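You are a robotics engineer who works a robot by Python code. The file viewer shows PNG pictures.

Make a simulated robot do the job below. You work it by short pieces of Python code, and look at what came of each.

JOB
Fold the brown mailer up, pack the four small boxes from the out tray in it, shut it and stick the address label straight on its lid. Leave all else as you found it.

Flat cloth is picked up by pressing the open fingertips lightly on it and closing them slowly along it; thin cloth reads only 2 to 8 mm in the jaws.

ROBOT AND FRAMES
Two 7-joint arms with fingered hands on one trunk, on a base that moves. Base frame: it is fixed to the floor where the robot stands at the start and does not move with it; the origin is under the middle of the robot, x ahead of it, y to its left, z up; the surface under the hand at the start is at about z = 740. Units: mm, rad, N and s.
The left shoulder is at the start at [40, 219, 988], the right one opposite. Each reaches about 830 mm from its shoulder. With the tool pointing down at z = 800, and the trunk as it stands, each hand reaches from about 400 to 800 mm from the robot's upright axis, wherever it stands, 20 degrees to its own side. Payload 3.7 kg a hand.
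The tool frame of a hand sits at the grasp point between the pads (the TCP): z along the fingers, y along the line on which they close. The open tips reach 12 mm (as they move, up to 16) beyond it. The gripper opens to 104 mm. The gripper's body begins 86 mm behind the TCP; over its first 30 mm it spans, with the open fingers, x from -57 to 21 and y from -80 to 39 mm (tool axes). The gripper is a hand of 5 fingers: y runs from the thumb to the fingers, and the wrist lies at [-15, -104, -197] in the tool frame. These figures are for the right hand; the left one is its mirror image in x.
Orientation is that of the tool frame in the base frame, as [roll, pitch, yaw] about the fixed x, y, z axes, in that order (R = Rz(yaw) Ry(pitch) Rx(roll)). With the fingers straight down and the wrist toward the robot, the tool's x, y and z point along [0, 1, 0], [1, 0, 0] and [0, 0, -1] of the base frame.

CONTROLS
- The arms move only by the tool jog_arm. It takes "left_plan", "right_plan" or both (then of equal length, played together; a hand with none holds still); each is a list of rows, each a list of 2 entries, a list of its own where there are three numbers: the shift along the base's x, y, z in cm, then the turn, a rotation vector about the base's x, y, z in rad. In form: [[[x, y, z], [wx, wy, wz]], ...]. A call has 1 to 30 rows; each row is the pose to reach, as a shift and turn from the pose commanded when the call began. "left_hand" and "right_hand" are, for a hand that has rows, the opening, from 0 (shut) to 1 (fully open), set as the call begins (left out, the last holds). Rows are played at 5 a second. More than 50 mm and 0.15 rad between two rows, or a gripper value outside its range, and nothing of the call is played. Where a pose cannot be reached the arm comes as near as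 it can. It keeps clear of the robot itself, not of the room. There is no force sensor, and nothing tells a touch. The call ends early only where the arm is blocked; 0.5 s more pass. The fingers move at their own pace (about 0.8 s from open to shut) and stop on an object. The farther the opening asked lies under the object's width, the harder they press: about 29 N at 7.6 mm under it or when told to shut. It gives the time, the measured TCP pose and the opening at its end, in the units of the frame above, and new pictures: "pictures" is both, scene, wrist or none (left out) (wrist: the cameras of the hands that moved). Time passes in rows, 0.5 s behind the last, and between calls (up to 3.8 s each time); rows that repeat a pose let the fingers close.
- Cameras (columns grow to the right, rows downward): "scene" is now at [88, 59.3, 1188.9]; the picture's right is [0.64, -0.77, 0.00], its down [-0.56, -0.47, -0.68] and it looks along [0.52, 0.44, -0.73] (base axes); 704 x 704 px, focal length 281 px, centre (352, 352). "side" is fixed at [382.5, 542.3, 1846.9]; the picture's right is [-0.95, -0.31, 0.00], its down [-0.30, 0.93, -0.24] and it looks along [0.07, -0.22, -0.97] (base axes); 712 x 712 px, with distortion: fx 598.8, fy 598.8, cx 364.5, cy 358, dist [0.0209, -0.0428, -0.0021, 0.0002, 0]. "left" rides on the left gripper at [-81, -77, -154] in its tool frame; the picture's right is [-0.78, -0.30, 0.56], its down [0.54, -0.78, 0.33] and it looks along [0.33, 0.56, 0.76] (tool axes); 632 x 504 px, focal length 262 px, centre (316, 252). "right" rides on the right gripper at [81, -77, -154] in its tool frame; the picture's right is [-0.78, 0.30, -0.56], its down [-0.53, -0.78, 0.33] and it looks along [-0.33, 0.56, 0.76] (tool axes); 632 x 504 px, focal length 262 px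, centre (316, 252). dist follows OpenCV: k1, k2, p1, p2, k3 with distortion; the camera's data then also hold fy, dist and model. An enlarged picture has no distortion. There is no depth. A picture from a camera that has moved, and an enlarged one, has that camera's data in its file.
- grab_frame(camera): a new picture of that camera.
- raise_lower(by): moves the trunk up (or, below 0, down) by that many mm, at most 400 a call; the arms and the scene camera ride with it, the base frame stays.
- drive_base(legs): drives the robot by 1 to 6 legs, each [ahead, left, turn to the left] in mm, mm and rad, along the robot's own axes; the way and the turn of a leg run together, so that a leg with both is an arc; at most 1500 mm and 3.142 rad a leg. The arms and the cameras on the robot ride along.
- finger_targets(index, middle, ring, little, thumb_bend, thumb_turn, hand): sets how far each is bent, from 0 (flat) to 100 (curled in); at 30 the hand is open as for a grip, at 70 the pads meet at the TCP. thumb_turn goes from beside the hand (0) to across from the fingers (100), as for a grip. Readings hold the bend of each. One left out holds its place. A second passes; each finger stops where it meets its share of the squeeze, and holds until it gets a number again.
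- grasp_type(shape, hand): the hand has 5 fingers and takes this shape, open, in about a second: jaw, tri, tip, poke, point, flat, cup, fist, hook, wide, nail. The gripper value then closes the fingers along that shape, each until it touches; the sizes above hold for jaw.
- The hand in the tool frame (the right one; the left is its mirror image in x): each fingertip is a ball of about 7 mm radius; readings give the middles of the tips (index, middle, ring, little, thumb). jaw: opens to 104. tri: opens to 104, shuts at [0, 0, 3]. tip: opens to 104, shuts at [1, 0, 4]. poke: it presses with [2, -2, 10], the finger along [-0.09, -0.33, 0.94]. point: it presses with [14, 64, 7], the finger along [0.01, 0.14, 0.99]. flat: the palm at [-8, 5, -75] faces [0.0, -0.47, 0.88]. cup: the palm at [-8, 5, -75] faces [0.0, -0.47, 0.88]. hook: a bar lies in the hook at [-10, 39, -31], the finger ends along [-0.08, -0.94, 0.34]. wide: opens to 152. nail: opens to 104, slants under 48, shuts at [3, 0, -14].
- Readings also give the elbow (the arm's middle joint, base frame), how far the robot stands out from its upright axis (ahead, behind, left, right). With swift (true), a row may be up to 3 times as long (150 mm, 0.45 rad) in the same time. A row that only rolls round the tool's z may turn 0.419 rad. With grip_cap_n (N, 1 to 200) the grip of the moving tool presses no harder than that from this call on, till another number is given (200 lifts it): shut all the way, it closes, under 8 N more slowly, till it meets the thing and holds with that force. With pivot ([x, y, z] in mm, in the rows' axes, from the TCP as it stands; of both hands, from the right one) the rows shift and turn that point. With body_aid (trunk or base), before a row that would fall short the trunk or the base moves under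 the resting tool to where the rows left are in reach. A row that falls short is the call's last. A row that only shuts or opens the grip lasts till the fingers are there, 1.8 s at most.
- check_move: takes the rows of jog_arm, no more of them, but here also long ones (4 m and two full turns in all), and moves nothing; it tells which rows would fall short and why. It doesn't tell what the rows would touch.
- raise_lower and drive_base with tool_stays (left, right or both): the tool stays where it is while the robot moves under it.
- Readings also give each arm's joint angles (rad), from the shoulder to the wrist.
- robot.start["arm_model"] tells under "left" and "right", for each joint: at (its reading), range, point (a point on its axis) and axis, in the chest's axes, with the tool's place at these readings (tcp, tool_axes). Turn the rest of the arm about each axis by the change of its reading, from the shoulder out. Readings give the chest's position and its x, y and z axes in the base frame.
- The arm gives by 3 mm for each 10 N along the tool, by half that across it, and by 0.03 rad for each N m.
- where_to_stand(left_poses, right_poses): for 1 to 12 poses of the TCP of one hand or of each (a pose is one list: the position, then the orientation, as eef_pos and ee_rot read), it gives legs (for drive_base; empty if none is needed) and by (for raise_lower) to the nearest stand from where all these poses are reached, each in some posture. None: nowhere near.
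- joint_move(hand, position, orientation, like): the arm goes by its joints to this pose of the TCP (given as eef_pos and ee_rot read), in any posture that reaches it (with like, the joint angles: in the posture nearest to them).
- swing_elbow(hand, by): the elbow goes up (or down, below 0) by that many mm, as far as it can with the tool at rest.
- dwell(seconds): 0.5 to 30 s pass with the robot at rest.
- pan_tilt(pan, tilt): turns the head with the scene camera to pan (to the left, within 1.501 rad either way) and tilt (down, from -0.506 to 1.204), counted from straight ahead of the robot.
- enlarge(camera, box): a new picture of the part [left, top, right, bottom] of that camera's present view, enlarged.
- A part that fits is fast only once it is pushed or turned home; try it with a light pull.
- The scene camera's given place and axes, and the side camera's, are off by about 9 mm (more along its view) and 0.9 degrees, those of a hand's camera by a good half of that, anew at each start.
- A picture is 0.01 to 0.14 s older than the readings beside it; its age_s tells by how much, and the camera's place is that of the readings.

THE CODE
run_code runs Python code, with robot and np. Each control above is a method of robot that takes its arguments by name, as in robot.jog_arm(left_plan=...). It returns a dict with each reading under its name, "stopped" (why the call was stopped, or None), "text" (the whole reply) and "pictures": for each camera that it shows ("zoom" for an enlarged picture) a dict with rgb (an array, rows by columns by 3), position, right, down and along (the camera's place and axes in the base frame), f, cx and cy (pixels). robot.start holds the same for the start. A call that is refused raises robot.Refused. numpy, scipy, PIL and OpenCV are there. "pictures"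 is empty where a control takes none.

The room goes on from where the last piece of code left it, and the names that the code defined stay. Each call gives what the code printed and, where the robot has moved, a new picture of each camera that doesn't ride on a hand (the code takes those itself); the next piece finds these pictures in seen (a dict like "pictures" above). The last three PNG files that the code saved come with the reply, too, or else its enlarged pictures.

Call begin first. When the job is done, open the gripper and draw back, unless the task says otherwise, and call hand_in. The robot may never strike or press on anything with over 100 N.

Request:
begin()

```text
The code runs in /workdir/runs/start0.
time_s: 0.0
left_eef_pos: [350.3, 387.5, 943.1]
left_ee_rot: [3.141, 0.003, 1.572]
left_grip_width: 103.4
left_shape: jaw
left_bend: [30.0, 30.0, 30.0, 30.0, 30.0, 97.0]
left_fingertips: [[-5.4, 57.6, 3.3], [10.2, 59.0, 4.0], [27.3, 60.1, -0.1], [43.9, 56.5, -19.7], [0.3, -58.7, 1.5]]
left_joint angles: [0.188, 1.414, 0.545, 2.192, 1.501, -1.719, 0.539]
left_elbow: [64.3, 533.8, 951.5]
right_eef_pos: [356.8, 51.9, 985.4]
right_ee_rot: [-3.141, 0.003, 1.572]
right_grip_width: 103.6
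right_shape: jaw
right_bend: [30.0, 30.0, 30.0, 30.0, 30.0, 97.0]
right_fingertips: [[6.2, 57.4, 3.4], [-10.6, 59.3, 4.3], [-28.4, 58.9, 0.6], [-42.3, 56.5, -18.5], [-0.3, -59.5, 2.1]]
right_joint angles: [1.932, 0.113, -1.208, 1.916, -1.742, 1.967, -1.424]
right_elbow: [333.6, -237.5, 1106.3]
trunk travel left (down, up): [-225.0, 246.0]
robot x, y, heading: [-3.3, -2.4, -0.005]
stands out: [433.0, 428.0, 606.0, 302.0]
chest position: [-0.1, 1.5, 987.3]
chest axes: [[1.0, 0.0, -0.0004], [0.0, 1.0, -0.0021], [0.0004, 0.0021, 1.0]]
head pan, tilt: [0.7, 0.824]
at 0 s; pictures: scene, side
```

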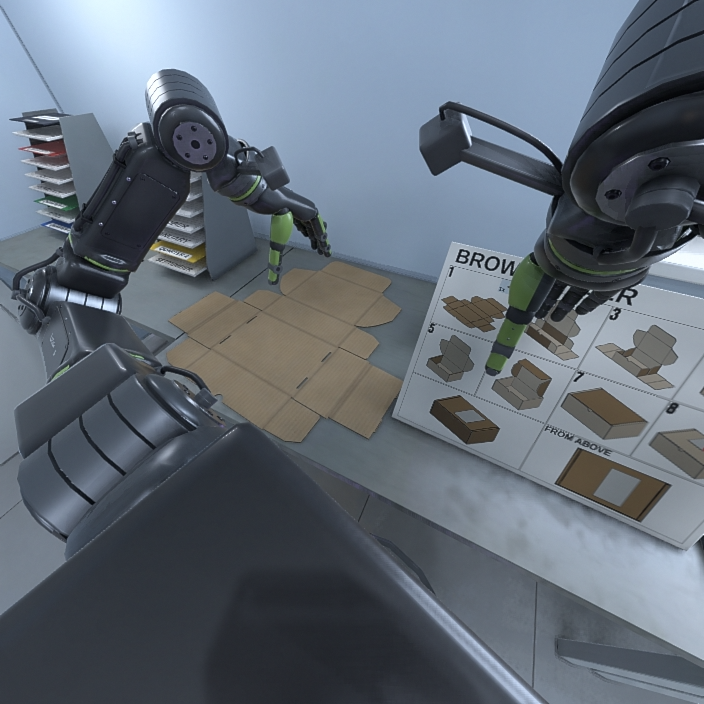

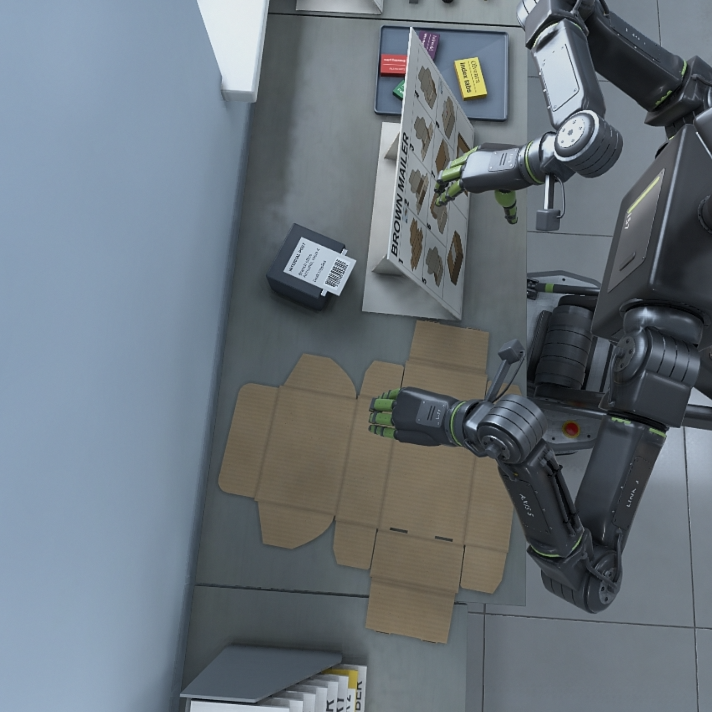

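```python
import numpy as np, cv2
from PIL import Image
print(robot.start.keys())
print(robot.start['arm_model'])
print({k:v for k,v in robot.start['pictures']['side'].items() if k!='rgb'})
print({k:v for k,v in robot.start['pictures']['scene'].items() if k!='rgb'})
z1=robot.enlarge(camera='scene', box=[380,230,704,554])
z2=robot.enlarge(camera='side', box=[200,310,540,650])
z3=robot.enlarge(camera='side', box=[250,0,570,320])
print({k:v for k,v in z1['pictures']['zoom'].items() if k!='rgb'}, z1['pictures']['zoom']['rgb'].shape)
```

```text
dict_keys(['stopped', 'text', 'time_s', 'left_eef_pos', 'left_ee_rot', 'left_grip_width', 'left_shape', 'left_bend', 'left_fingertips', 'left_joint angles', 'left_elbow', 'right_eef_pos', 'right_ee_rot', 'right_grip_width', 'right_shape', 'right_bend', 'right_fingertips', 'right_joint angles', 'right_elbow', 'trunk travel left (down, up)', 'robot x, y, heading', 'stands out', 'chest position', 'chest axes', 'head pan, tilt', 'pictures', 'arm_model'])
{'left': {'at': [0.1878, 1.41302, 0.54437, 2.19161, 1.50151, -1.71932, 0.53878], 'range': [[-1.15192, 2.96706], [-0.40143, 2.56563], [-2.56563, 2.56563], [0.03491, 2.51327], [-2.86234, 2.86234], [-2.00713, 2.00713], [-3.00197, 3.00197]], 'point': [[39.6, 148.5, 0.9], [39.6, 217.0, 1.1], [42.4, 311.0, -13.4], [63.8, 532.0, -34.0], [128.1, 501.2, 30.1], [245.3, 399.8, 155.0], [278.4, 399.9, 111.1]], 'axis': [[0.0, -1.0, -0.0021], [0.9823, -0.0004, 0.1871], [-0.0294, -0.9879, 0.1523], [0.6668, -0.1329, -0.7333], [-0.5886, 0.5096, -0.6276], [-0.4098, -0.8573, -0.3117], [-0.6021, -0.0025, 0.7984]], 'slides': [False, False, False, False, False, False, False], 'tcp': [349.8, 385.4, -42.2], 'tool_axes': [[0.0001, 1.0, 0.0032], [1.0, -0.0001, 0.0003], [0.0003, 0.0032, -1.0]]}, 'right': {'at': [1.9326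, 0.11275, -1.20794, 1.91672, -1.74131, 1.96751, -1.42349], 'range': [[-1.15192, 2.96706], [-0.40143, 2.56563], [-2.56563, 2.56563], [0.03491, 2.51327], [-2.86234, 2.86234], [-2.00713, 2.00713], [-3.00197, 3.00197]], 'point': [[39.6, -152.7, 0.3], [39.6, -221.3, 0.1], [128.0, -232.0, 33.6], [333.8, -238.6, 119.2], [319.2, -149.1, 149.8], [251.3, 32.4, 195.6], [284.4, 32.6, 151.7]], 'axis': [[0.0, -1.0, -0.0021], [0.3543, 0.002, -0.9351], [0.9292, -0.1133, 0.3519], [-0.3686, -0.3545, 0.8593], [-0.3408, 0.9116, 0.2299], [-0.7898, -0.1449, -0.596], [0.6021, 0.0027, -0.7984]], 'slides': [False, False, False, False, False, False, False], 'tcp': [355.8, 48.1, -1.5], 'tool_axes': [[-0.0001, 1.0, 0.0032], [1.0, 0.0001, 0.0003], [0.0003, 0.0032, -1.0]]}}
{'position': array([ 382.5,  542.3, 1846.9]), 'right': array([-0.9521, -0.3058,  0.    ]), 'down': array([-0.2972,  0.9252, -0.236 ]), 'along': array([ 0.0722, -0.2247, -0.9718]), 'f': 598.8, 'cx': 364.5, 'cy': 358.0, 'fy': 598.8, 'dist': array([ 0.0209, -0.0428, -0.0021,  0.0002,  0.    ]), 'model': 'radial', 'age_s': 0.021}
{'position': array([  88. ,   59.3, 1188.9]), 'right': array([ 0.6436, -0.7654,  0.0014]), 'down': array([-0.5619, -0.4737, -0.6782]), 'along': array([ 0.5197,  0.4357, -0.7349]), 'f': 281.3, 'cx': 352.0, 'cy': 352.0, 'age_s': 0.026}
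{'position': array([  88. ,   59.3, 1188.9]), 'right': array([ 0.6436, -0.7654,  0.0014]), 'down': array([-0.5619, -0.4737, -0.6782]), 'along': array([ 0.5197,  0.4357, -0.7349]), 'f': 611.2, 'cx': -60.8, 'cy': 265.1, 'age_s': 0.026} (704, 704, 3)
at 0 s; pictures: 002_zoom.png, 003_zoom.png, 004_zoom.png
```

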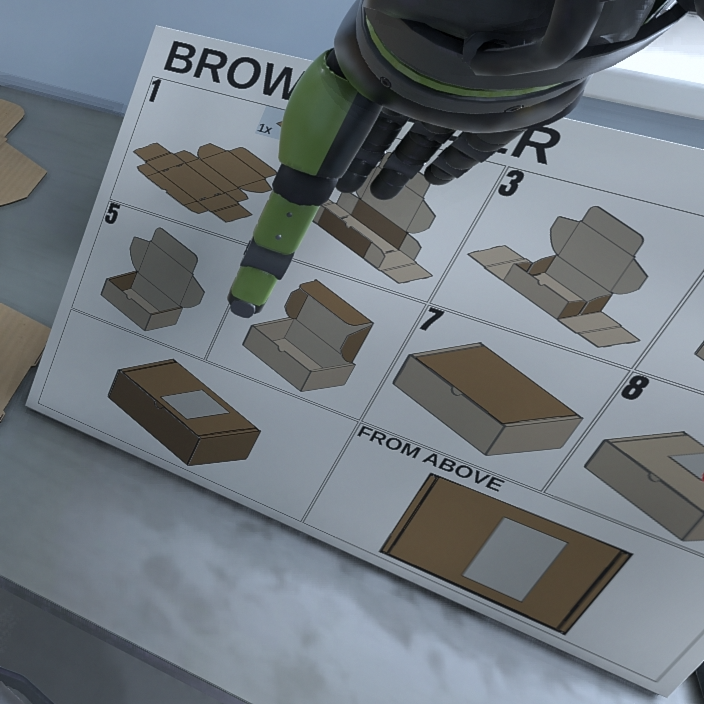

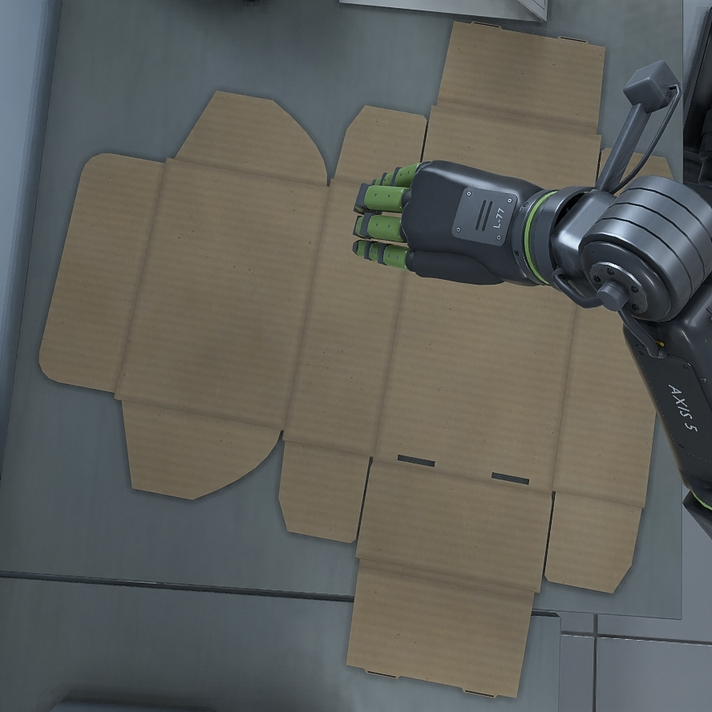

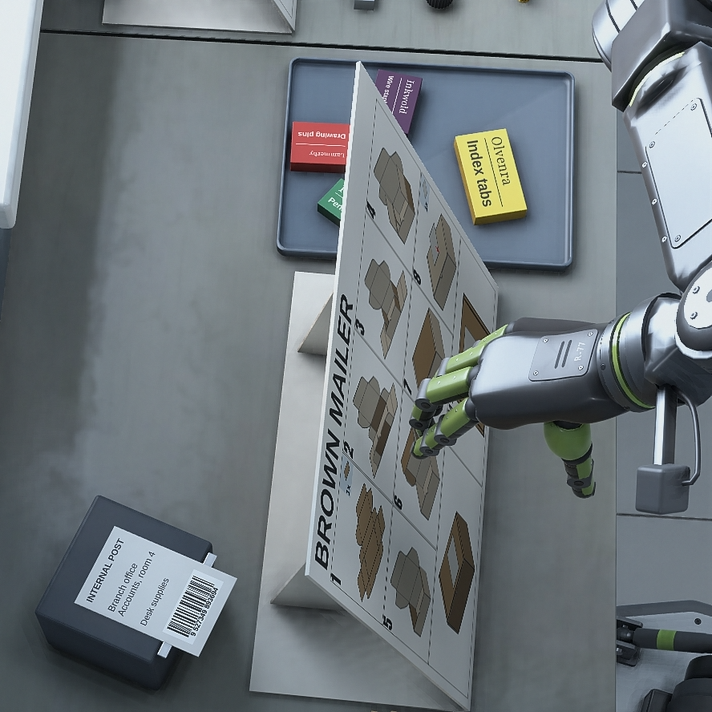

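```python
from scipy.spatial.transform import Rotation as Rot
np.set_printoptions(precision=1, suppress=True, linewidth=160)
def save(p,name):
    Image.fromarray(p['rgb'] if isinstance(p,dict) else p).save(name)
L=robot.grab_frame(camera='left'); R_=robot.grab_frame(camera='right')
print(L['pictures'].keys(), L['text'])
save(L['pictures']['left'],'l.png'); save(R_['pictures']['right'],'r.png')
r=robot.pan_tilt(pan=-0.1,tilt=0.75)
print(r['text'])
```

```text
dict_keys(['left']) taken
time_s: 1.5
left_eef_pos: [350.4, 387.1, 942.9]
left_ee_rot: [-3.14, 0.003, 1.572]
left_grip_width: 103.4
left_shape: jaw
left_bend: [30.0, 30.0, 30.0, 30.0, 30.0, 97.0]
left_fingertips: [[-5.4, 57.6, 3.3], [10.2, 59.0, 4.0], [27.3, 60.1, -0.1], [43.9, 56.5, -19.7], [0.3, -58.7, 1.5]]
left_joint angles: [0.188, 1.414, 0.543, 2.192, 1.503, -1.717, 0.539]
left_elbow: [63.2, 535.5, 953.7]
right_eef_pos: [357.1, 51.5, 985.7]
right_ee_rot: [-3.139, 0.003, 1.572]
right_grip_width: 103.6
right_shape: jaw
right_bend: [30.0, 30.0, 30.0, 30.0, 30.0, 97.0]
right_fingertips: [[6.2, 57.4, 3.4], [-10.6, 59.3, 4.3], [-28.4, 58.9, 0.6], [-42.3, 56.5, -18.5], [-0.3, -59.5, 2.1]]
right_joint angles: [1.934, 0.113, -1.208, 1.916, -1.74, 1.967, -1.426]
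right_elbow: [333.6, -237.5, 1106.3]
trunk travel left (down, up): [-225.0, 246.0]
robot x, y, heading: [-3.3, -2.4, -0.005]
stands out: [433.0, 428.0, 606.0, 302.0]
chest position: [-0.1, 1.5, 987.3]
chest axes: [[1.0, 0.0, -0.0004], [0.0, 1.0, -0.0021], [0.0004, 0.0021, 1.0]]
head pan, tilt: [-0.096, 0.749]
at 2 s; pictures: scene, side, l.png, r.png
```

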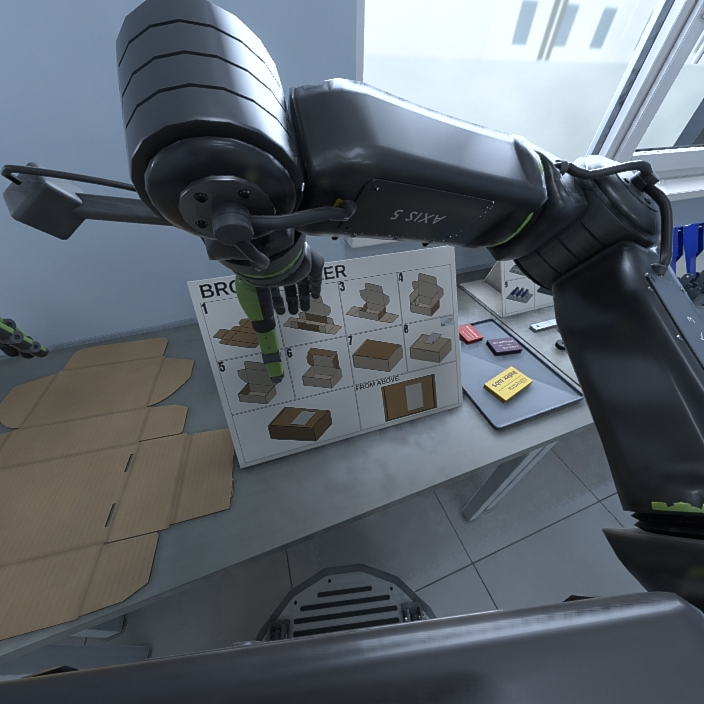

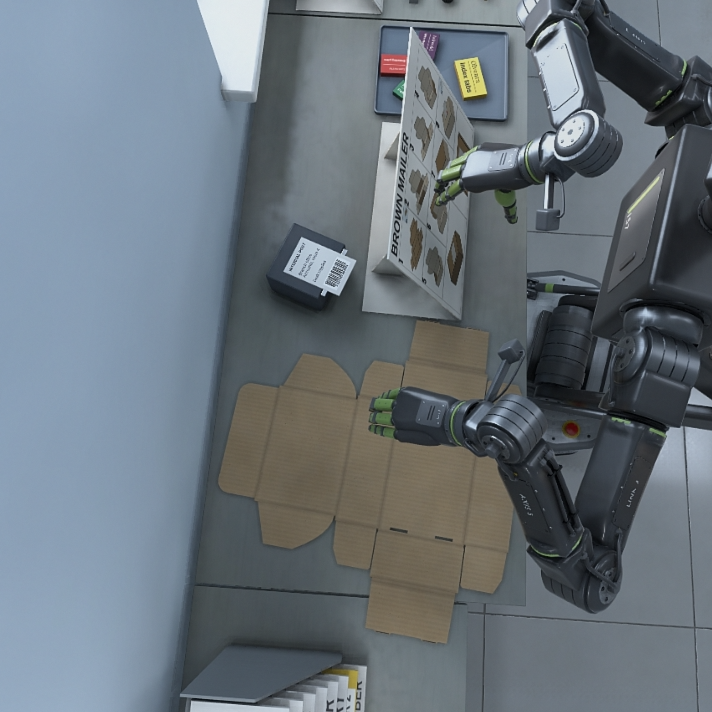

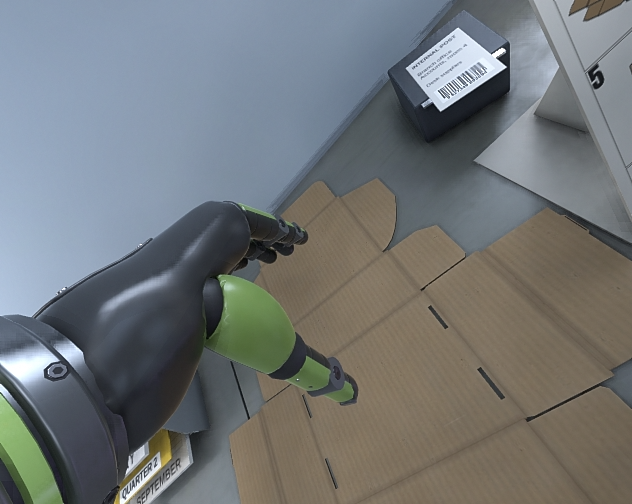

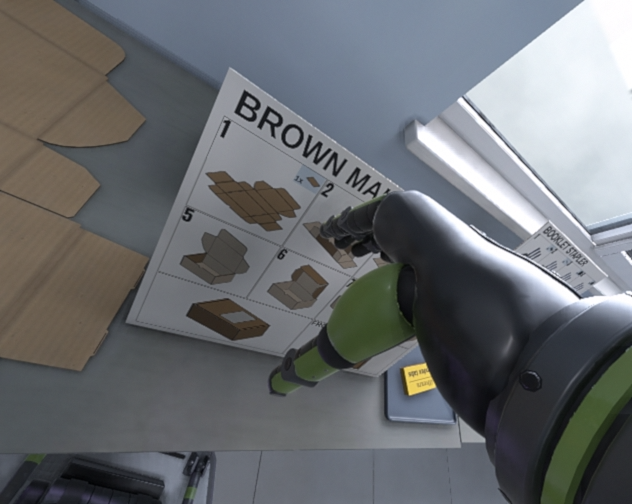

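```python
from scipy.spatial.transform import Slerp
S={'r':r}
def Rm(rpy): return Rot.from_euler('xyz',rpy).as_matrix()
def rpy(R): return Rot.from_matrix(R).as_euler('xyz')
def meas(h): 
    r=S['r']; return np.array(r[h+'_eef_pos'],float), Rm(r[h+'_ee_rot'])
CMD={}
def sync(h=None):
    for k in ([h] if h else ['left','right']): CMD[k]=meas(k)
sync()
def upd(r):
    if 'left_eef_pos' in r: S['r']=r
    return r
def st(h=None):
    r=S['r']
    for k in ([h] if h else ['left','right']):
        p,R=meas(k); c=CMD[k]
        print(k,'pos',p,'err',p-c[0],'rerr',np.round(Rot.from_matrix(R@c[1].T).as_rotvec(),3).tolist(),'w',r[k+'_grip_width'],'q',r[k+'_joint angles'],'elb',r[k+'_elbow'])
    if r.get('stopped'): print('STOPPED',r['stopped'])
def interp(p0,R0,wps,step,rstep):
    out=[]
    for (p1,R1) in wps:
        p1=np.array(p1,float) if p1 is not None else p0
        R1=R0 if R1 is None else R1
        rv=Rot.from_matrix(R1@R0.T).as_rotvec()
        n=int(max(1,np.ceil(np.linalg.norm(p1-p0)/step-1e-6),np.ceil(np.linalg.norm(rv)/rstep-1e-6)))
        for i in range(1,n+1):
            out.append((p0+(p1-p0)*i/n, Rot.from_rotvec(rv*i/n).as_matrix()@R0))
        p0,R0=p1,R1
    return out
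def rows_of(h,poses):
    p0,R0=CMD[h]
    return [[((p-p0)/10).tolist(), Rot.from_matrix(R@R0.T).as_rotvec().tolist()] for p,R in poses]
def play(left=None,right=None,lg=None,rg=None,**kw):
    P={'left':left,'right':right}
    P={k:list(v) for k,v in P.items() if v}
    n=max(len(v) for v in P.values())
    for k in P: P[k]+= [P[k][-1]]*(n-len(P[k]))
    for i in range(0,n,30):
        a=dict(kw)
        for k in P: a[k+'_plan']=rows_of(k,P[k][i:i+30])
        if lg is not None and i==0: a['left_hand']=lg
        if rg is not None and i==0: a['right_hand']=rg
        r=upd(robot.jog_arm(**a))
        for k in P: CMD[k]=P[k][i:i+30][-1]
        if r['stopped']:
            print('STOPPED:',r['stopped']); 
            print(r['text'][:600])
            for k in P: sync(k)
            return r
    return r
def go(h,wps,step=30,rstep=0.12,g=None,**kw):
    if isinstance(wps,tuple): wps=[wps]
    poses=interp(*CMD[h],wps,step,rstep)
    a={h:poses, ('lg' if h=='left' else 'rg'):g}
    return play(**a,**kw)
def chk(h,wps):
    if isinstance(wps,tuple): wps=[wps]
    poses=[(np.array(p,float),CMD[h][1] if R is None else R) for p,R in wps]
    r=robot.check_move(**{h+'_plan':rows_of(h,poses)})
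    return r['text']
def rel(h,d,R=None,**kw):
    return go(h,(CMD[h][0]+np.array(d,float),R),**kw)
print(chk('right',([400,-100,1150],None)))
print(chk('right',([350,-250,1100],None)))
print(chk('right',([330,-300,1000],None)))
```

```text
every row is in reach
right fingertips at the last pose, as now bent (base frame): [[457.0, -94.0, 1147.0], [458.0, -111.0, 1146.0], [458.0, -128.0, 1150.0], [456.0, -143.0, 1169.0], [340.0, -100.0, 1148.0]]
every row is in reach
right fingertips at the last pose, as now bent (base frame): [[407.0, -244.0, 1097.0], [408.0, -261.0, 1096.0], [408.0, -278.0, 1100.0], [406.0, -293.0, 1119.0], [290.0, -250.0, 1098.0]]
every row is in reach
right fingertips at the last pose, as now bent (base frame): [[387.0, -294.0, 997.0], [388.0, -311.0, 996.0], [388.0, -328.0, 1000.0], [386.0, -343.0, 1019.0], [270.0, -300.0, 998.0]]
at 2 s; pictures: scene, side
```

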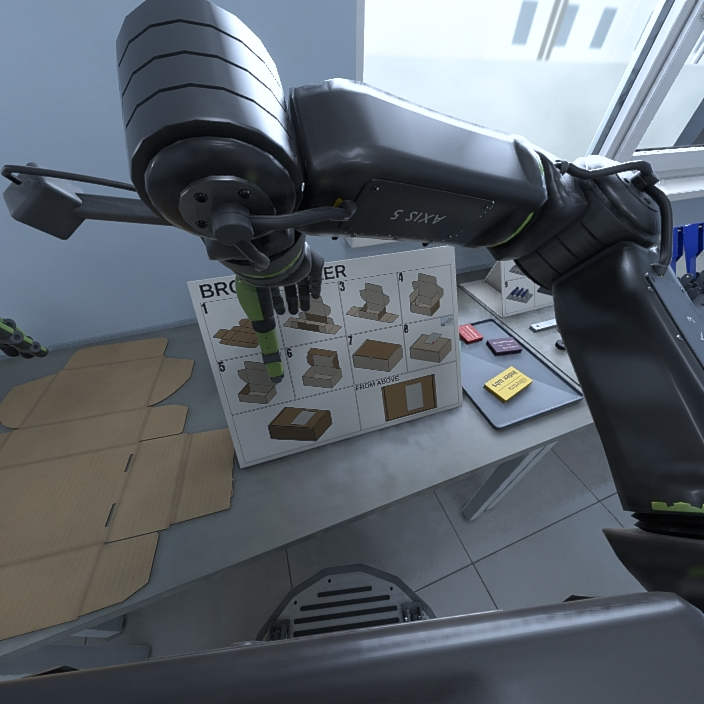

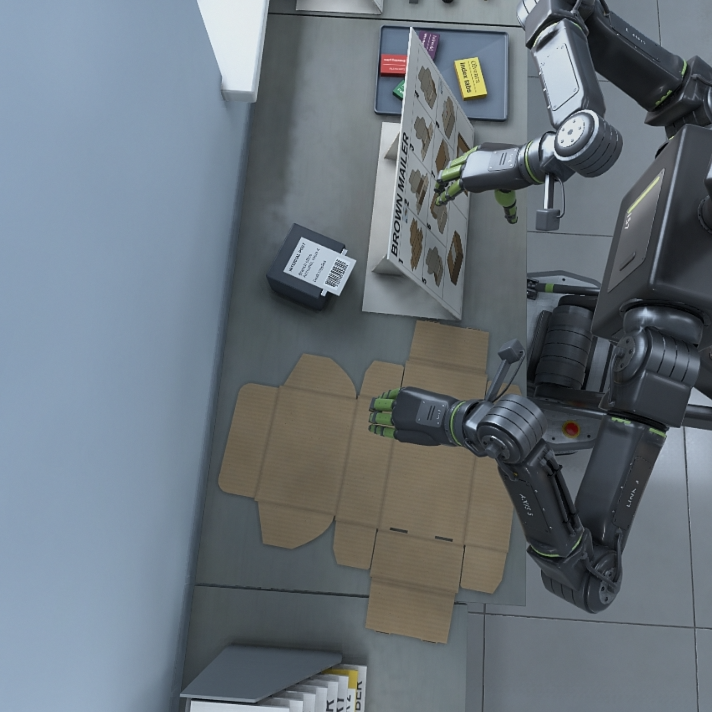

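```python
go('right',[([357,52,1080],None),([400,-100,1150],None)])
st()
z1=robot.enlarge(camera='scene', box=[190,260,340,410])
z2=robot.enlarge(camera='scene', box=[325,245,475,395])
z3=robot.enlarge(camera='scene', box=[250,310,470,500])
```

```text
left pos [350.1 387.4 943.2] err [-0.3  0.3  0.3] rerr [0.0, -0.002, 0.0] w 103.4 q [0.187, 1.408, 0.546, 2.189, 1.501, -1.721, 0.534] elb [64.9, 533.2, 952.1]
right pos [ 397.3 -101.7 1152.7] err [-2.7 -1.7  2.7] rerr [0.002, 0.0, 0.0] w 103.6 q [2.44, 0.531, -1.443, 1.599, -1.365, 1.801, -2.037] elb [219.9, -360.8, 1204.7]
at 4 s; pictures: scene, side, 014_zoom.png, 015_zoom.png, 016_zoom.png
```

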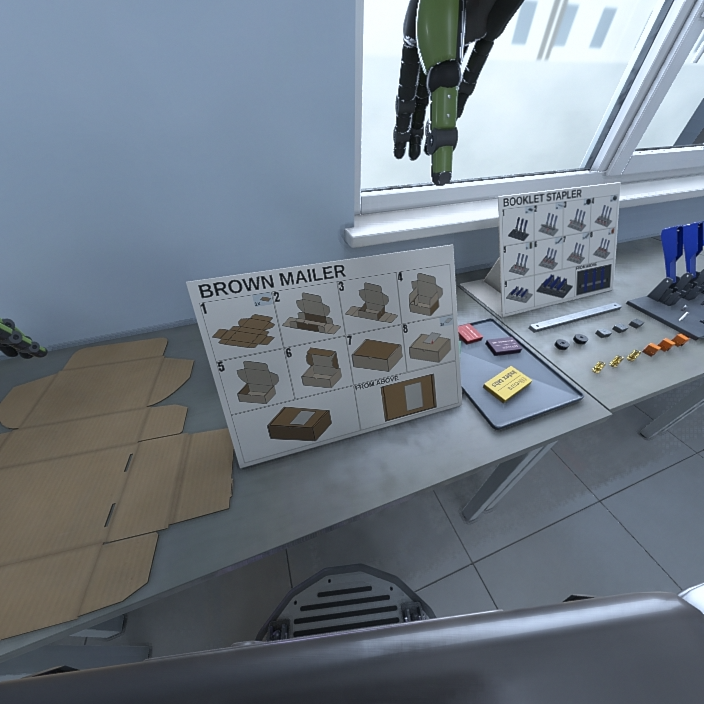

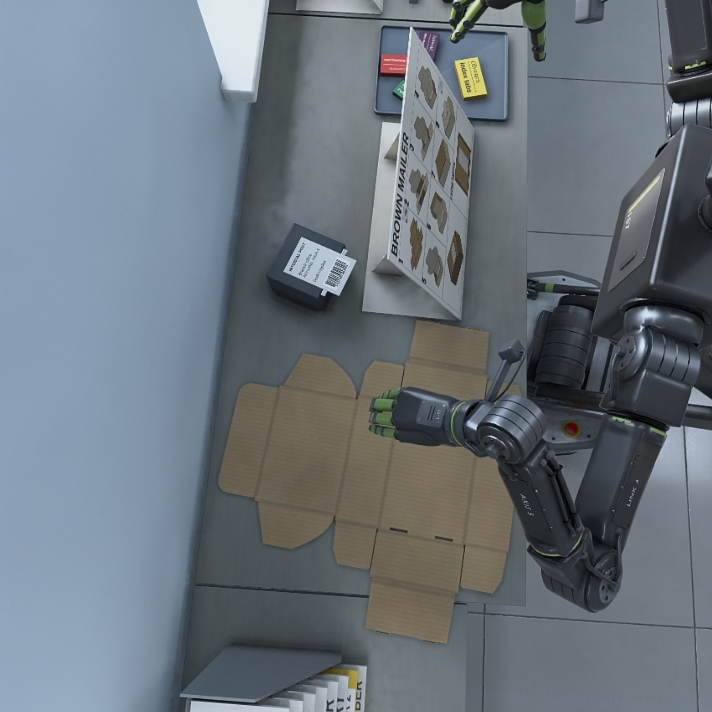

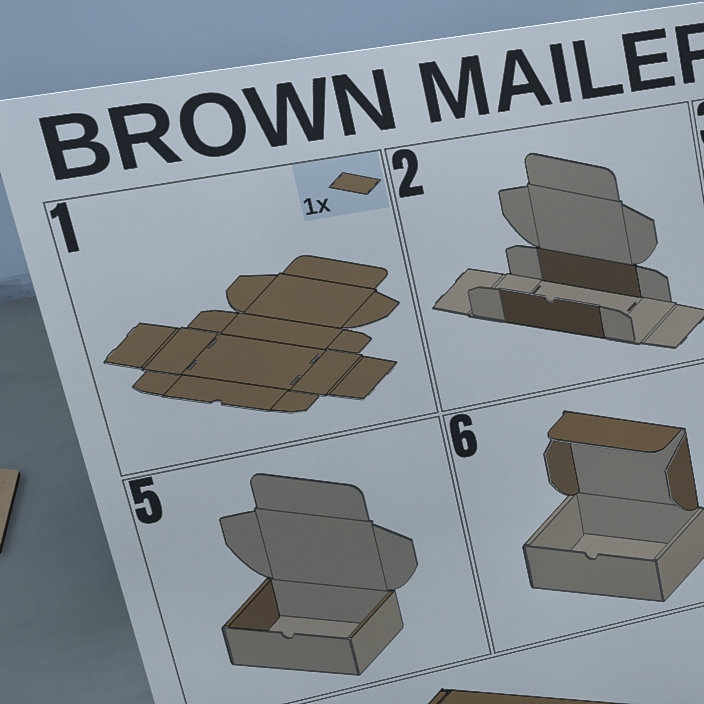

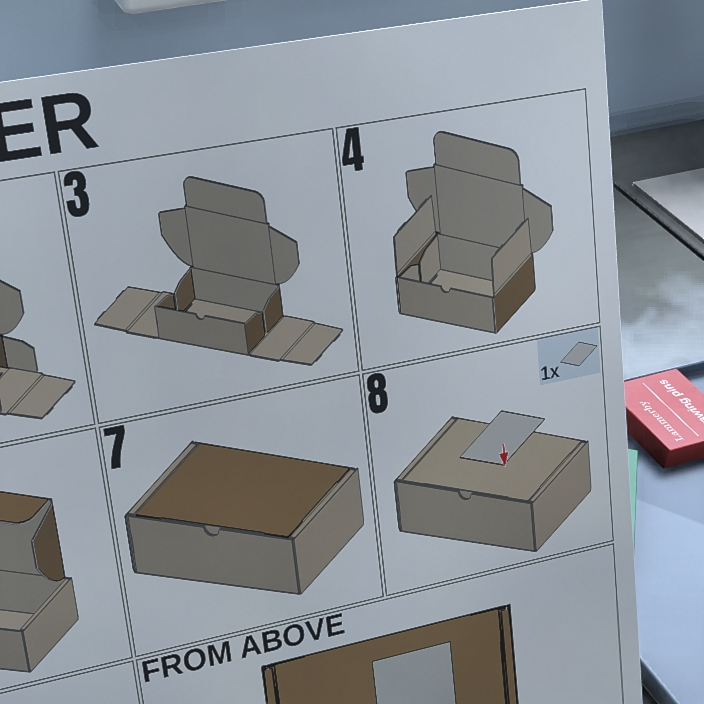

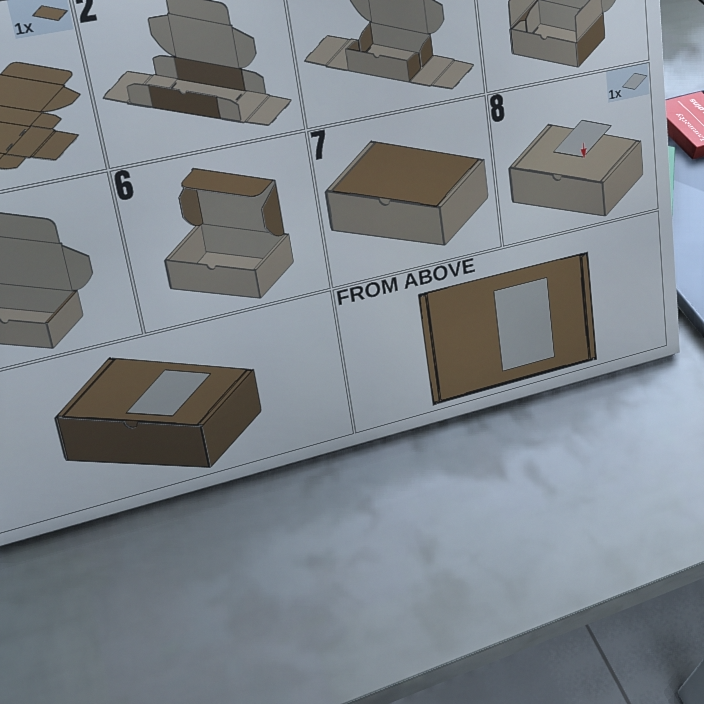

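```python
def camR(c):
    M=np.array([c['right'],c['down'],c['along']],float)
    U,_,Vt=np.linalg.svd(M); return U@Vt
def proj(c,P):
    P=np.atleast_2d(np.array(P,float)); q=(P-np.array(c['position']))@camR(c).T
    x=q[:,0]/q[:,2]; y=q[:,1]/q[:,2]
    if c.get('dist') is not None:
        k1,k2,p1,p2,k3=c['dist']; r2=x*x+y*y; f=1+k1*r2+k2*r2*r2+k3*r2**3
        x,y=x*f+2*p1*x*y+p2*(r2+2*x*x), y*f+p1*(r2+2*y*y)+2*p2*x*y
    return np.stack([c['cx']+c['f']*x, c['cy']+c.get('fy',c['f'])*y],1)
def ray(c,uv):
    uv=np.atleast_2d(np.array(uv,float))
    K=np.array([[c['f'],0,c['cx']],[0,c.get('fy',c['f']),c['cy']],[0,0,1]])
    d=c.get('dist'); d=np.zeros(5) if d is None else np.array(d,float)
    n=cv2.undistortPoints(uv.reshape(-1,1,2),K,d).reshape(-1,2)
    v=np.c_[n,np.ones(len(n))]@camR(c)
    return v/np.linalg.norm(v,axis=1,keepdims=True)
def onz(c,uv,z):
    v=ray(c,uv); p=np.array(c['position'],float)
    return p+v*((z-p[2])/v[:,2])[:,None]
def tri(obs):
    A=np.zeros((3,3));b=np.zeros(3)
    for c,uv in obs:
        v=ray(c,uv)[0]; M=np.eye(3)-np.outer(v,v); A+=M; b+=M@np.array(c['position'])
    P=np.linalg.solve(A,b)
    return P,[float(np.linalg.norm(np.cross(ray(c,uv)[0],P-np.array(c['position'])))) for c,uv in obs]
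def zoom(cam,box): return robot.enlarge(camera=cam,box=[int(b) for b in box])['pictures']['zoom']
def grab(cam): return robot.grab_frame(camera=cam)['pictures'][cam]
print(chk('left',[([350,387,1050],None),([250,600,1100],None)]))
go('left',[([350,387,1050],None),([330,430,1150],None)])
st()
r=upd(robot.pan_tilt(pan=0.8,tilt=0.85))
```

```text
every row is in reach
left fingertips at the last pose, as now bent (base frame): [[308.0, 595.0, 1098.0], [309.0, 612.0, 1097.0], [310.0, 629.0, 1101.0], [307.0, 644.0, 1120.0], [191.0, 601.0, 1099.0]]
left pos [ 329.4  430.7 1151.6] err [-0.6  0.7  1.6] rerr [0.0, -0.002, 0.0] w 103.4 q [0.195, 2.035, 0.63, 1.543, 1.986, -1.705, 0.243] elb [23.8, 497.9, 1143.8]
right pos [ 397.8 -101.5 1152.9] err [-2.2 -1.5  2.9] rerr [0.0, -0.002, 0.0] w 103.6 q [2.44, 0.531, -1.445, 1.599, -1.367, 1.801, -2.039] elb [219.0, -361.1, 1205.1]
at 8 s; pictures: scene, side
```

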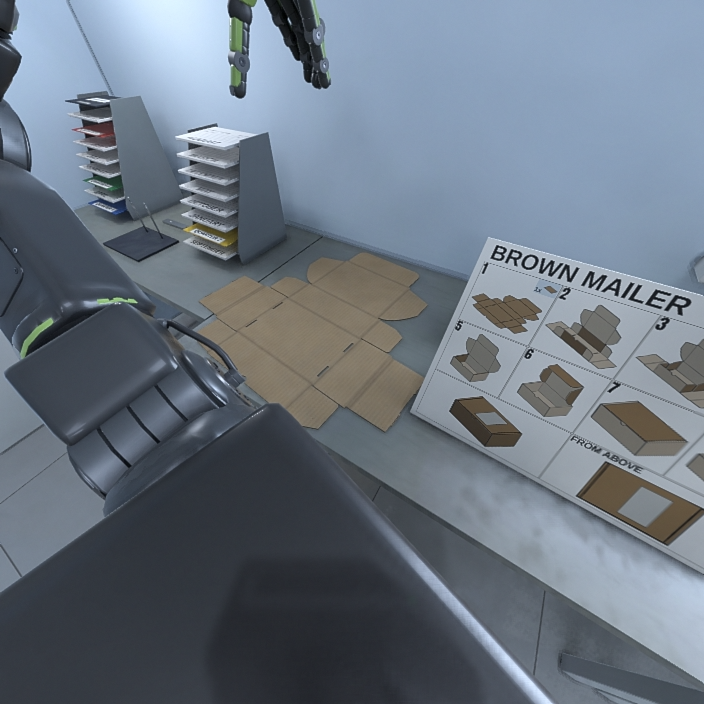

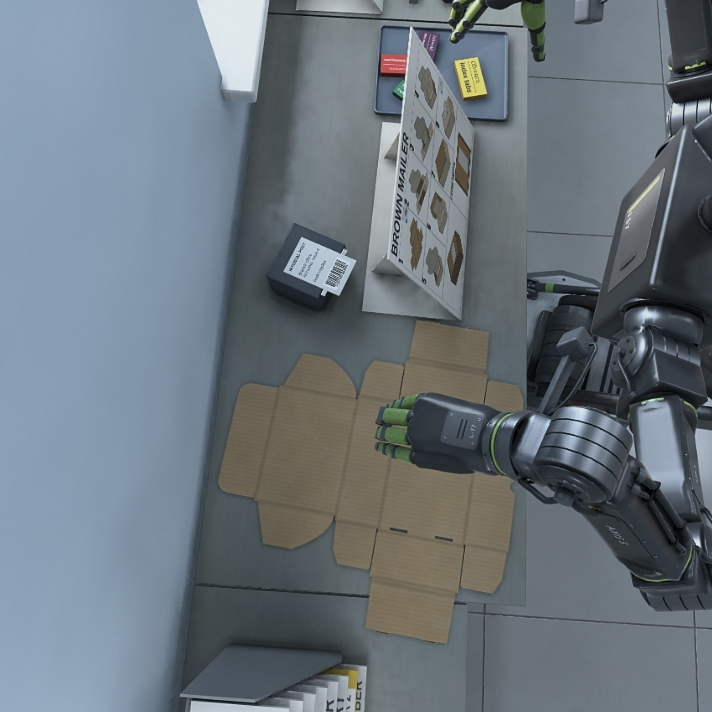

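```python
def rect(c,org,ang,ur,vr,z,s=1.0,grid=50,name=None,lab=True):
    # frame: u along heading ang (ahead), v to left. picture: up = +u, left = +v
    eu=np.array([np.cos(ang),np.sin(ang),0]); ev=np.array([-np.sin(ang),np.cos(ang),0])
    H=int((ur[1]-ur[0])*s); W=int((vr[1]-vr[0])*s)
    uu=ur[1]-np.arange(H)/s; vv=vr[1]-np.arange(W)/s
    P=np.array([org[0],org[1],z])+uu[:,None,None]*eu+vv[None,:,None]*ev
    m=proj(c,P.reshape(-1,3)).reshape(H,W,2).astype(np.float32)
    im=cv2.remap(np.ascontiguousarray(c['rgb']),m[...,0]-0.5,m[...,1]-0.5,cv2.INTER_CUBIC)
    if grid:
        ov=im.copy()
        for u in np.arange(np.ceil(ur[0]/grid)*grid,ur[1],grid):
            y=int(round((ur[1]-u)*s)); cv2.line(ov,(0,y),(W,y),(0,255,255),1)
            if lab: cv2.putText(im,str(int(u)),(2,y-2),0,0.4,(255,255,0),1); cv2.putText(ov,str(int(u)),(2,y-2),0,0.4,(255,255,0),1)
        for v in np.arange(np.ceil(vr[0]/grid)*grid,vr[1],grid):
            x=int(round((vr[1]-v)*s)); cv2.line(ov,(x,0),(x,H),(0,255,255),1)
            if lab: cv2.putText(im,str(int(v)),(x+2,10),0,0.4,(255,255,0),1); cv2.putText(ov,str(int(v)),(x+2,10),0,0.4,(255,255,0),1)
        im=cv2.addWeighted(im,0.75,ov,0.25,0)
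    if name: save(im,name)
    return im
sd=seen['side']
print(onz(sd,[[526,30],[526,600],[247,100],[197,585]],740))
rect(sd,(0,0),0,(50,900),(-450,900),740,s=0.9,grid=100,name='a.png')
rect(seen['scene'],(0,0),0,(50,900),(-450,900),740,s=0.9,grid=100,name='b.png')
```

```text
[[ 354.2 -521.9  740. ]
 [  66.7  611.7  740. ]
 [ 872.8 -171.5  740. ]
 [ 617.8  763.1  740. ]]
at 8 s; pictures: a.png, b.png
```

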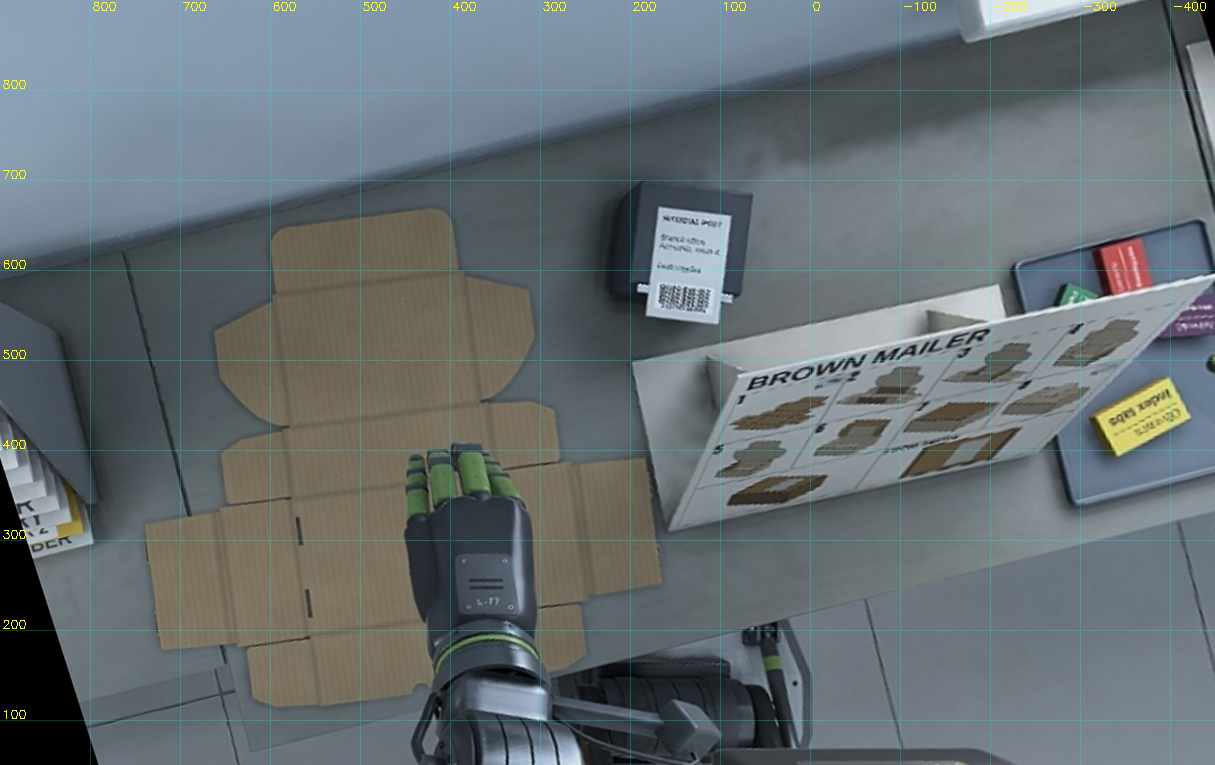

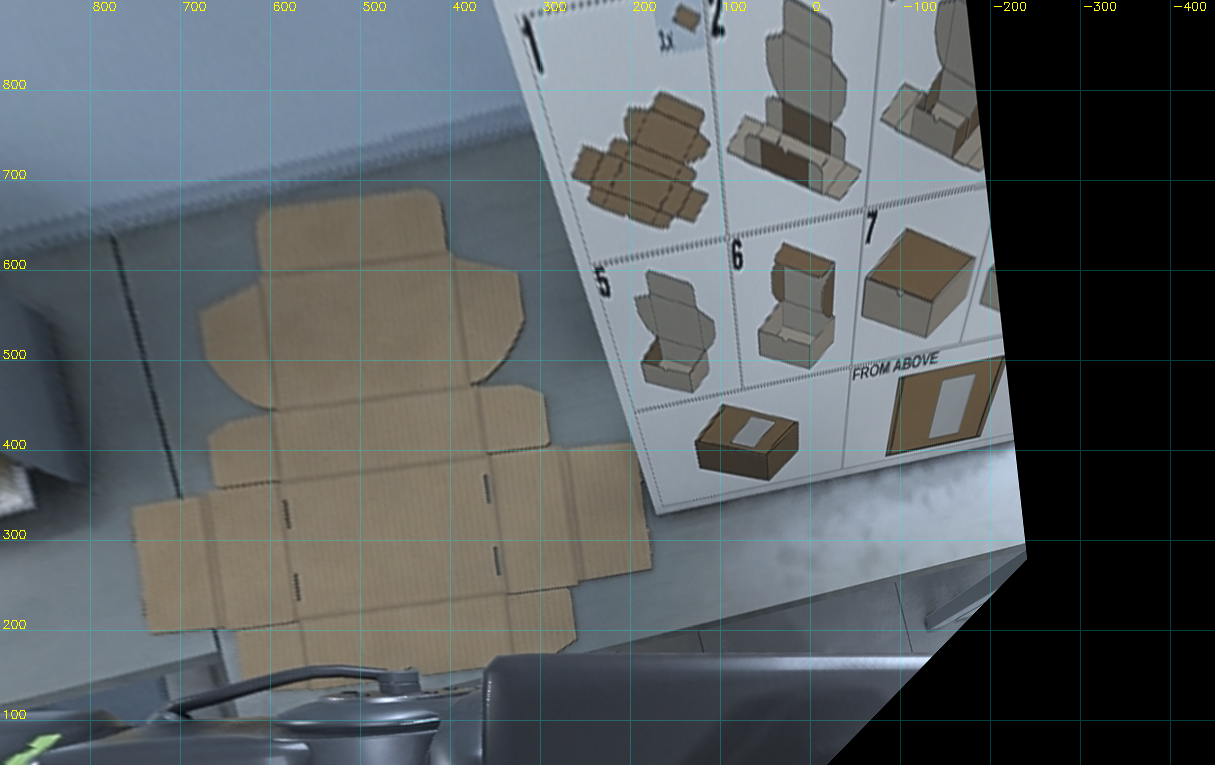

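```python
r=upd(robot.pan_tilt(pan=1.5,tilt=0.5)); save(r['pictures']['scene'],'a.png')
r=upd(robot.pan_tilt(pan=-1.5,tilt=0.5)); save(r['pictures']['scene'],'b.png')
save(grab('left'),'c.png')
r=upd(robot.pan_tilt(pan=0.3,tilt=1.0))
```

```text
at 15 s; pictures: scene, side, a.png, b.png, c.png
```

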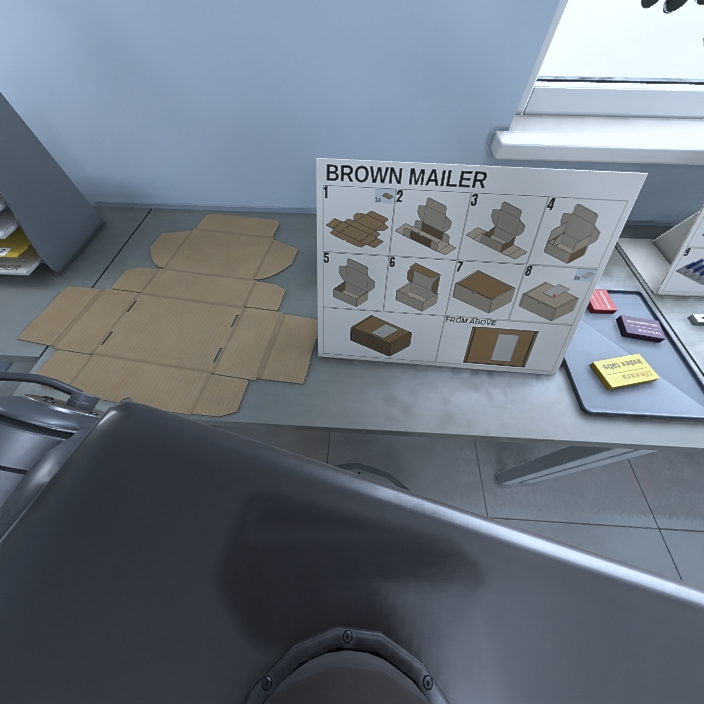

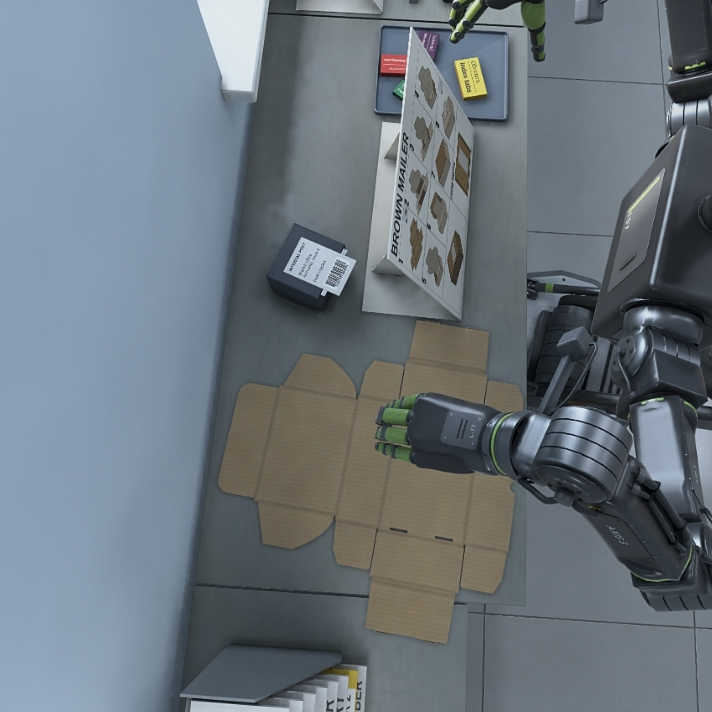

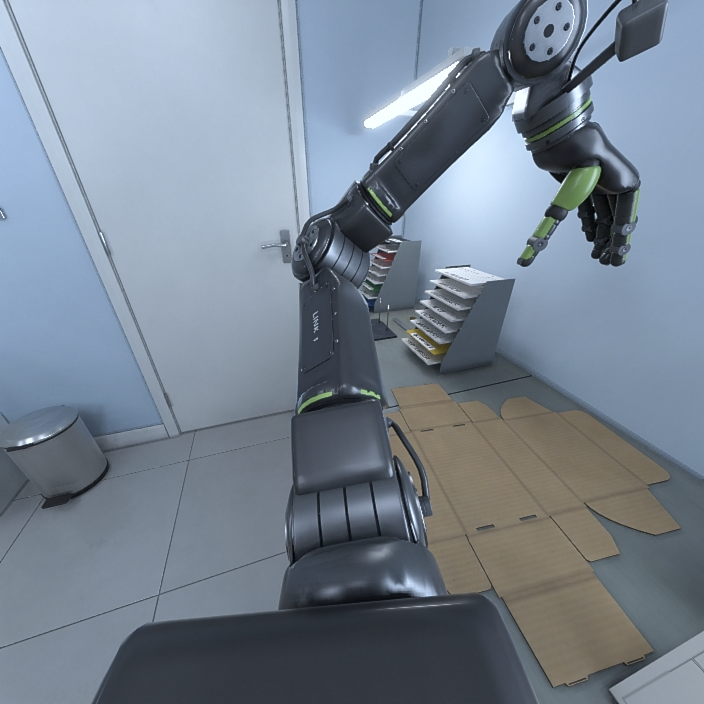

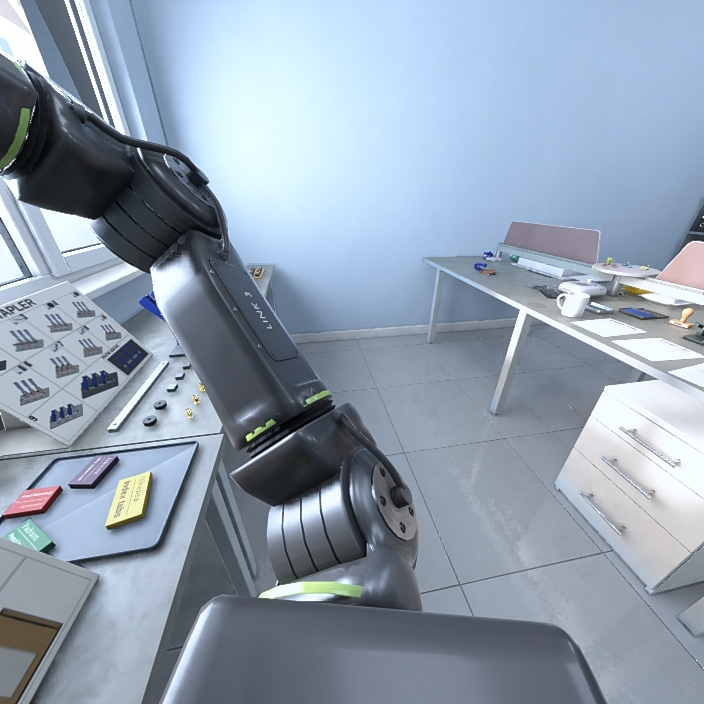

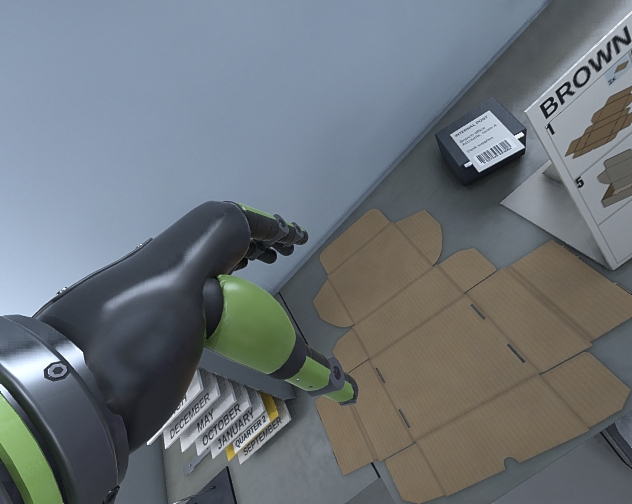

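```python
r=upd(robot.drive_base(legs=[[-180,0,0],[0,400,0],[0,0,0.132]]))
print(r['text']); sync()
r=upd(robot.pan_tilt(pan=0.0,tilt=0.85))
```

```text
time_s: 19.4
left_eef_pos: [86.1, 881.4, 1152.7]
left_ee_rot: [-3.142, 0.0, 1.706]
left_grip_width: 103.7
left_shape: jaw
left_bend: [30.0, 30.0, 30.0, 30.0, 30.0, 97.0]
left_fingertips: [[-5.4, 57.6, 3.3], [10.2, 59.0, 4.0], [27.3, 60.1, -0.1], [43.9, 56.5, -19.7], [0.3, -58.7, 1.5]]
left_joint angles: [0.195, 2.037, 0.63, 1.543, 1.988, -1.705, 0.243]
left_elbow: [-225.5, 904.4, 1142.4]
right_eef_pos: [227.8, 361.5, 1153.0]
right_ee_rot: [3.14, -0.001, 1.706]
right_grip_width: 103.8
right_shape: jaw
right_bend: [30.0, 30.0, 30.0, 30.0, 30.0, 97.0]
right_fingertips: [[6.2, 57.4, 3.4], [-10.6, 59.3, 4.3], [-28.4, 58.9, 0.6], [-42.3, 56.5, -18.5], [-0.3, -59.5, 2.1]]
right_joint angles: [2.44, 0.532, -1.445, 1.599, -1.367, 1.803, -2.039]
right_elbow: [85.3, 81.8, 1208.3]
trunk travel left (down, up): [-225.0, 247.0]
robot x, y, heading: [-180.6, 405.3, 0.14]
stands out: [475.0, 429.0, 567.0, 431.0]
chest position: [-182.0, 408.3, 987.5]
chest axes: [[0.9907, 0.1359, -0.0001], [-0.1359, 0.9907, -0.0004], [0.0, 0.0004, 1.0]]
head pan, tilt: [0.3, 1.002]
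at 21 s; pictures: scene, side
```

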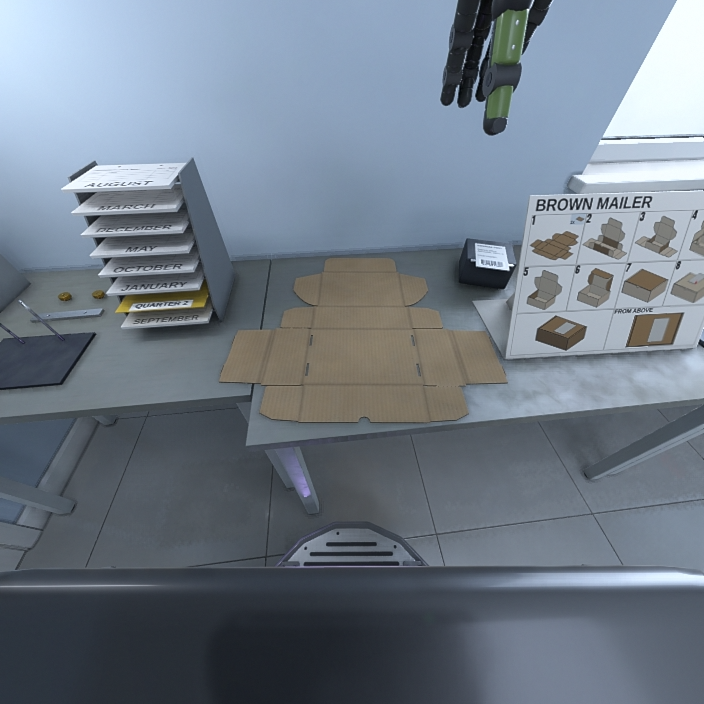

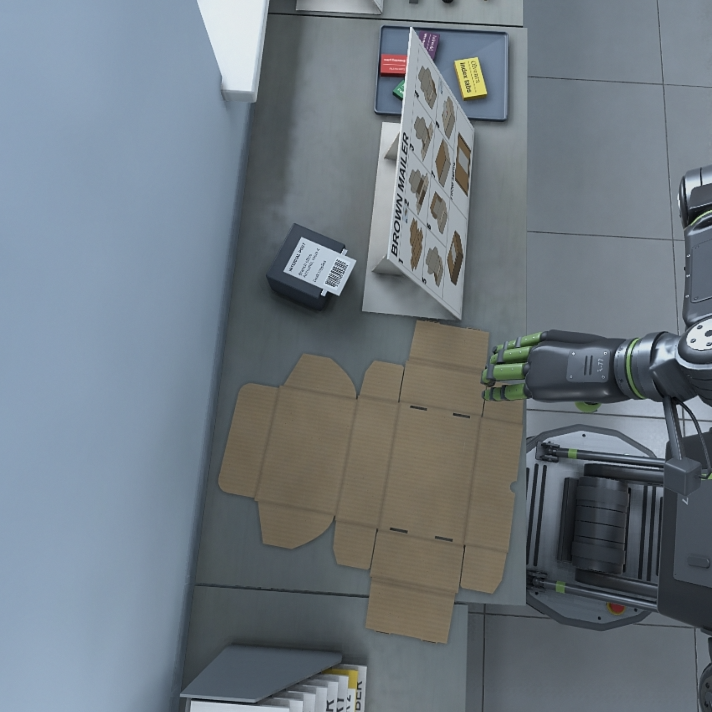

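```python
zs0=zoom('side',[200,310,540,650])
im=rect(zs0,(275,455),0.132,(-200,420),(-320,320),743,s=1.8,grid=0,name='a.png')
zsc=zoom('scene',[210,180,520,490])
im=rect(zsc,(275,455),0.132,(-200,420),(-320,320),743,s=1.8,grid=0,name='b.png')
print(im.shape)
```

```text
(1116, 1152, 3)
at 21 s; pictures: a.png, b.png
```

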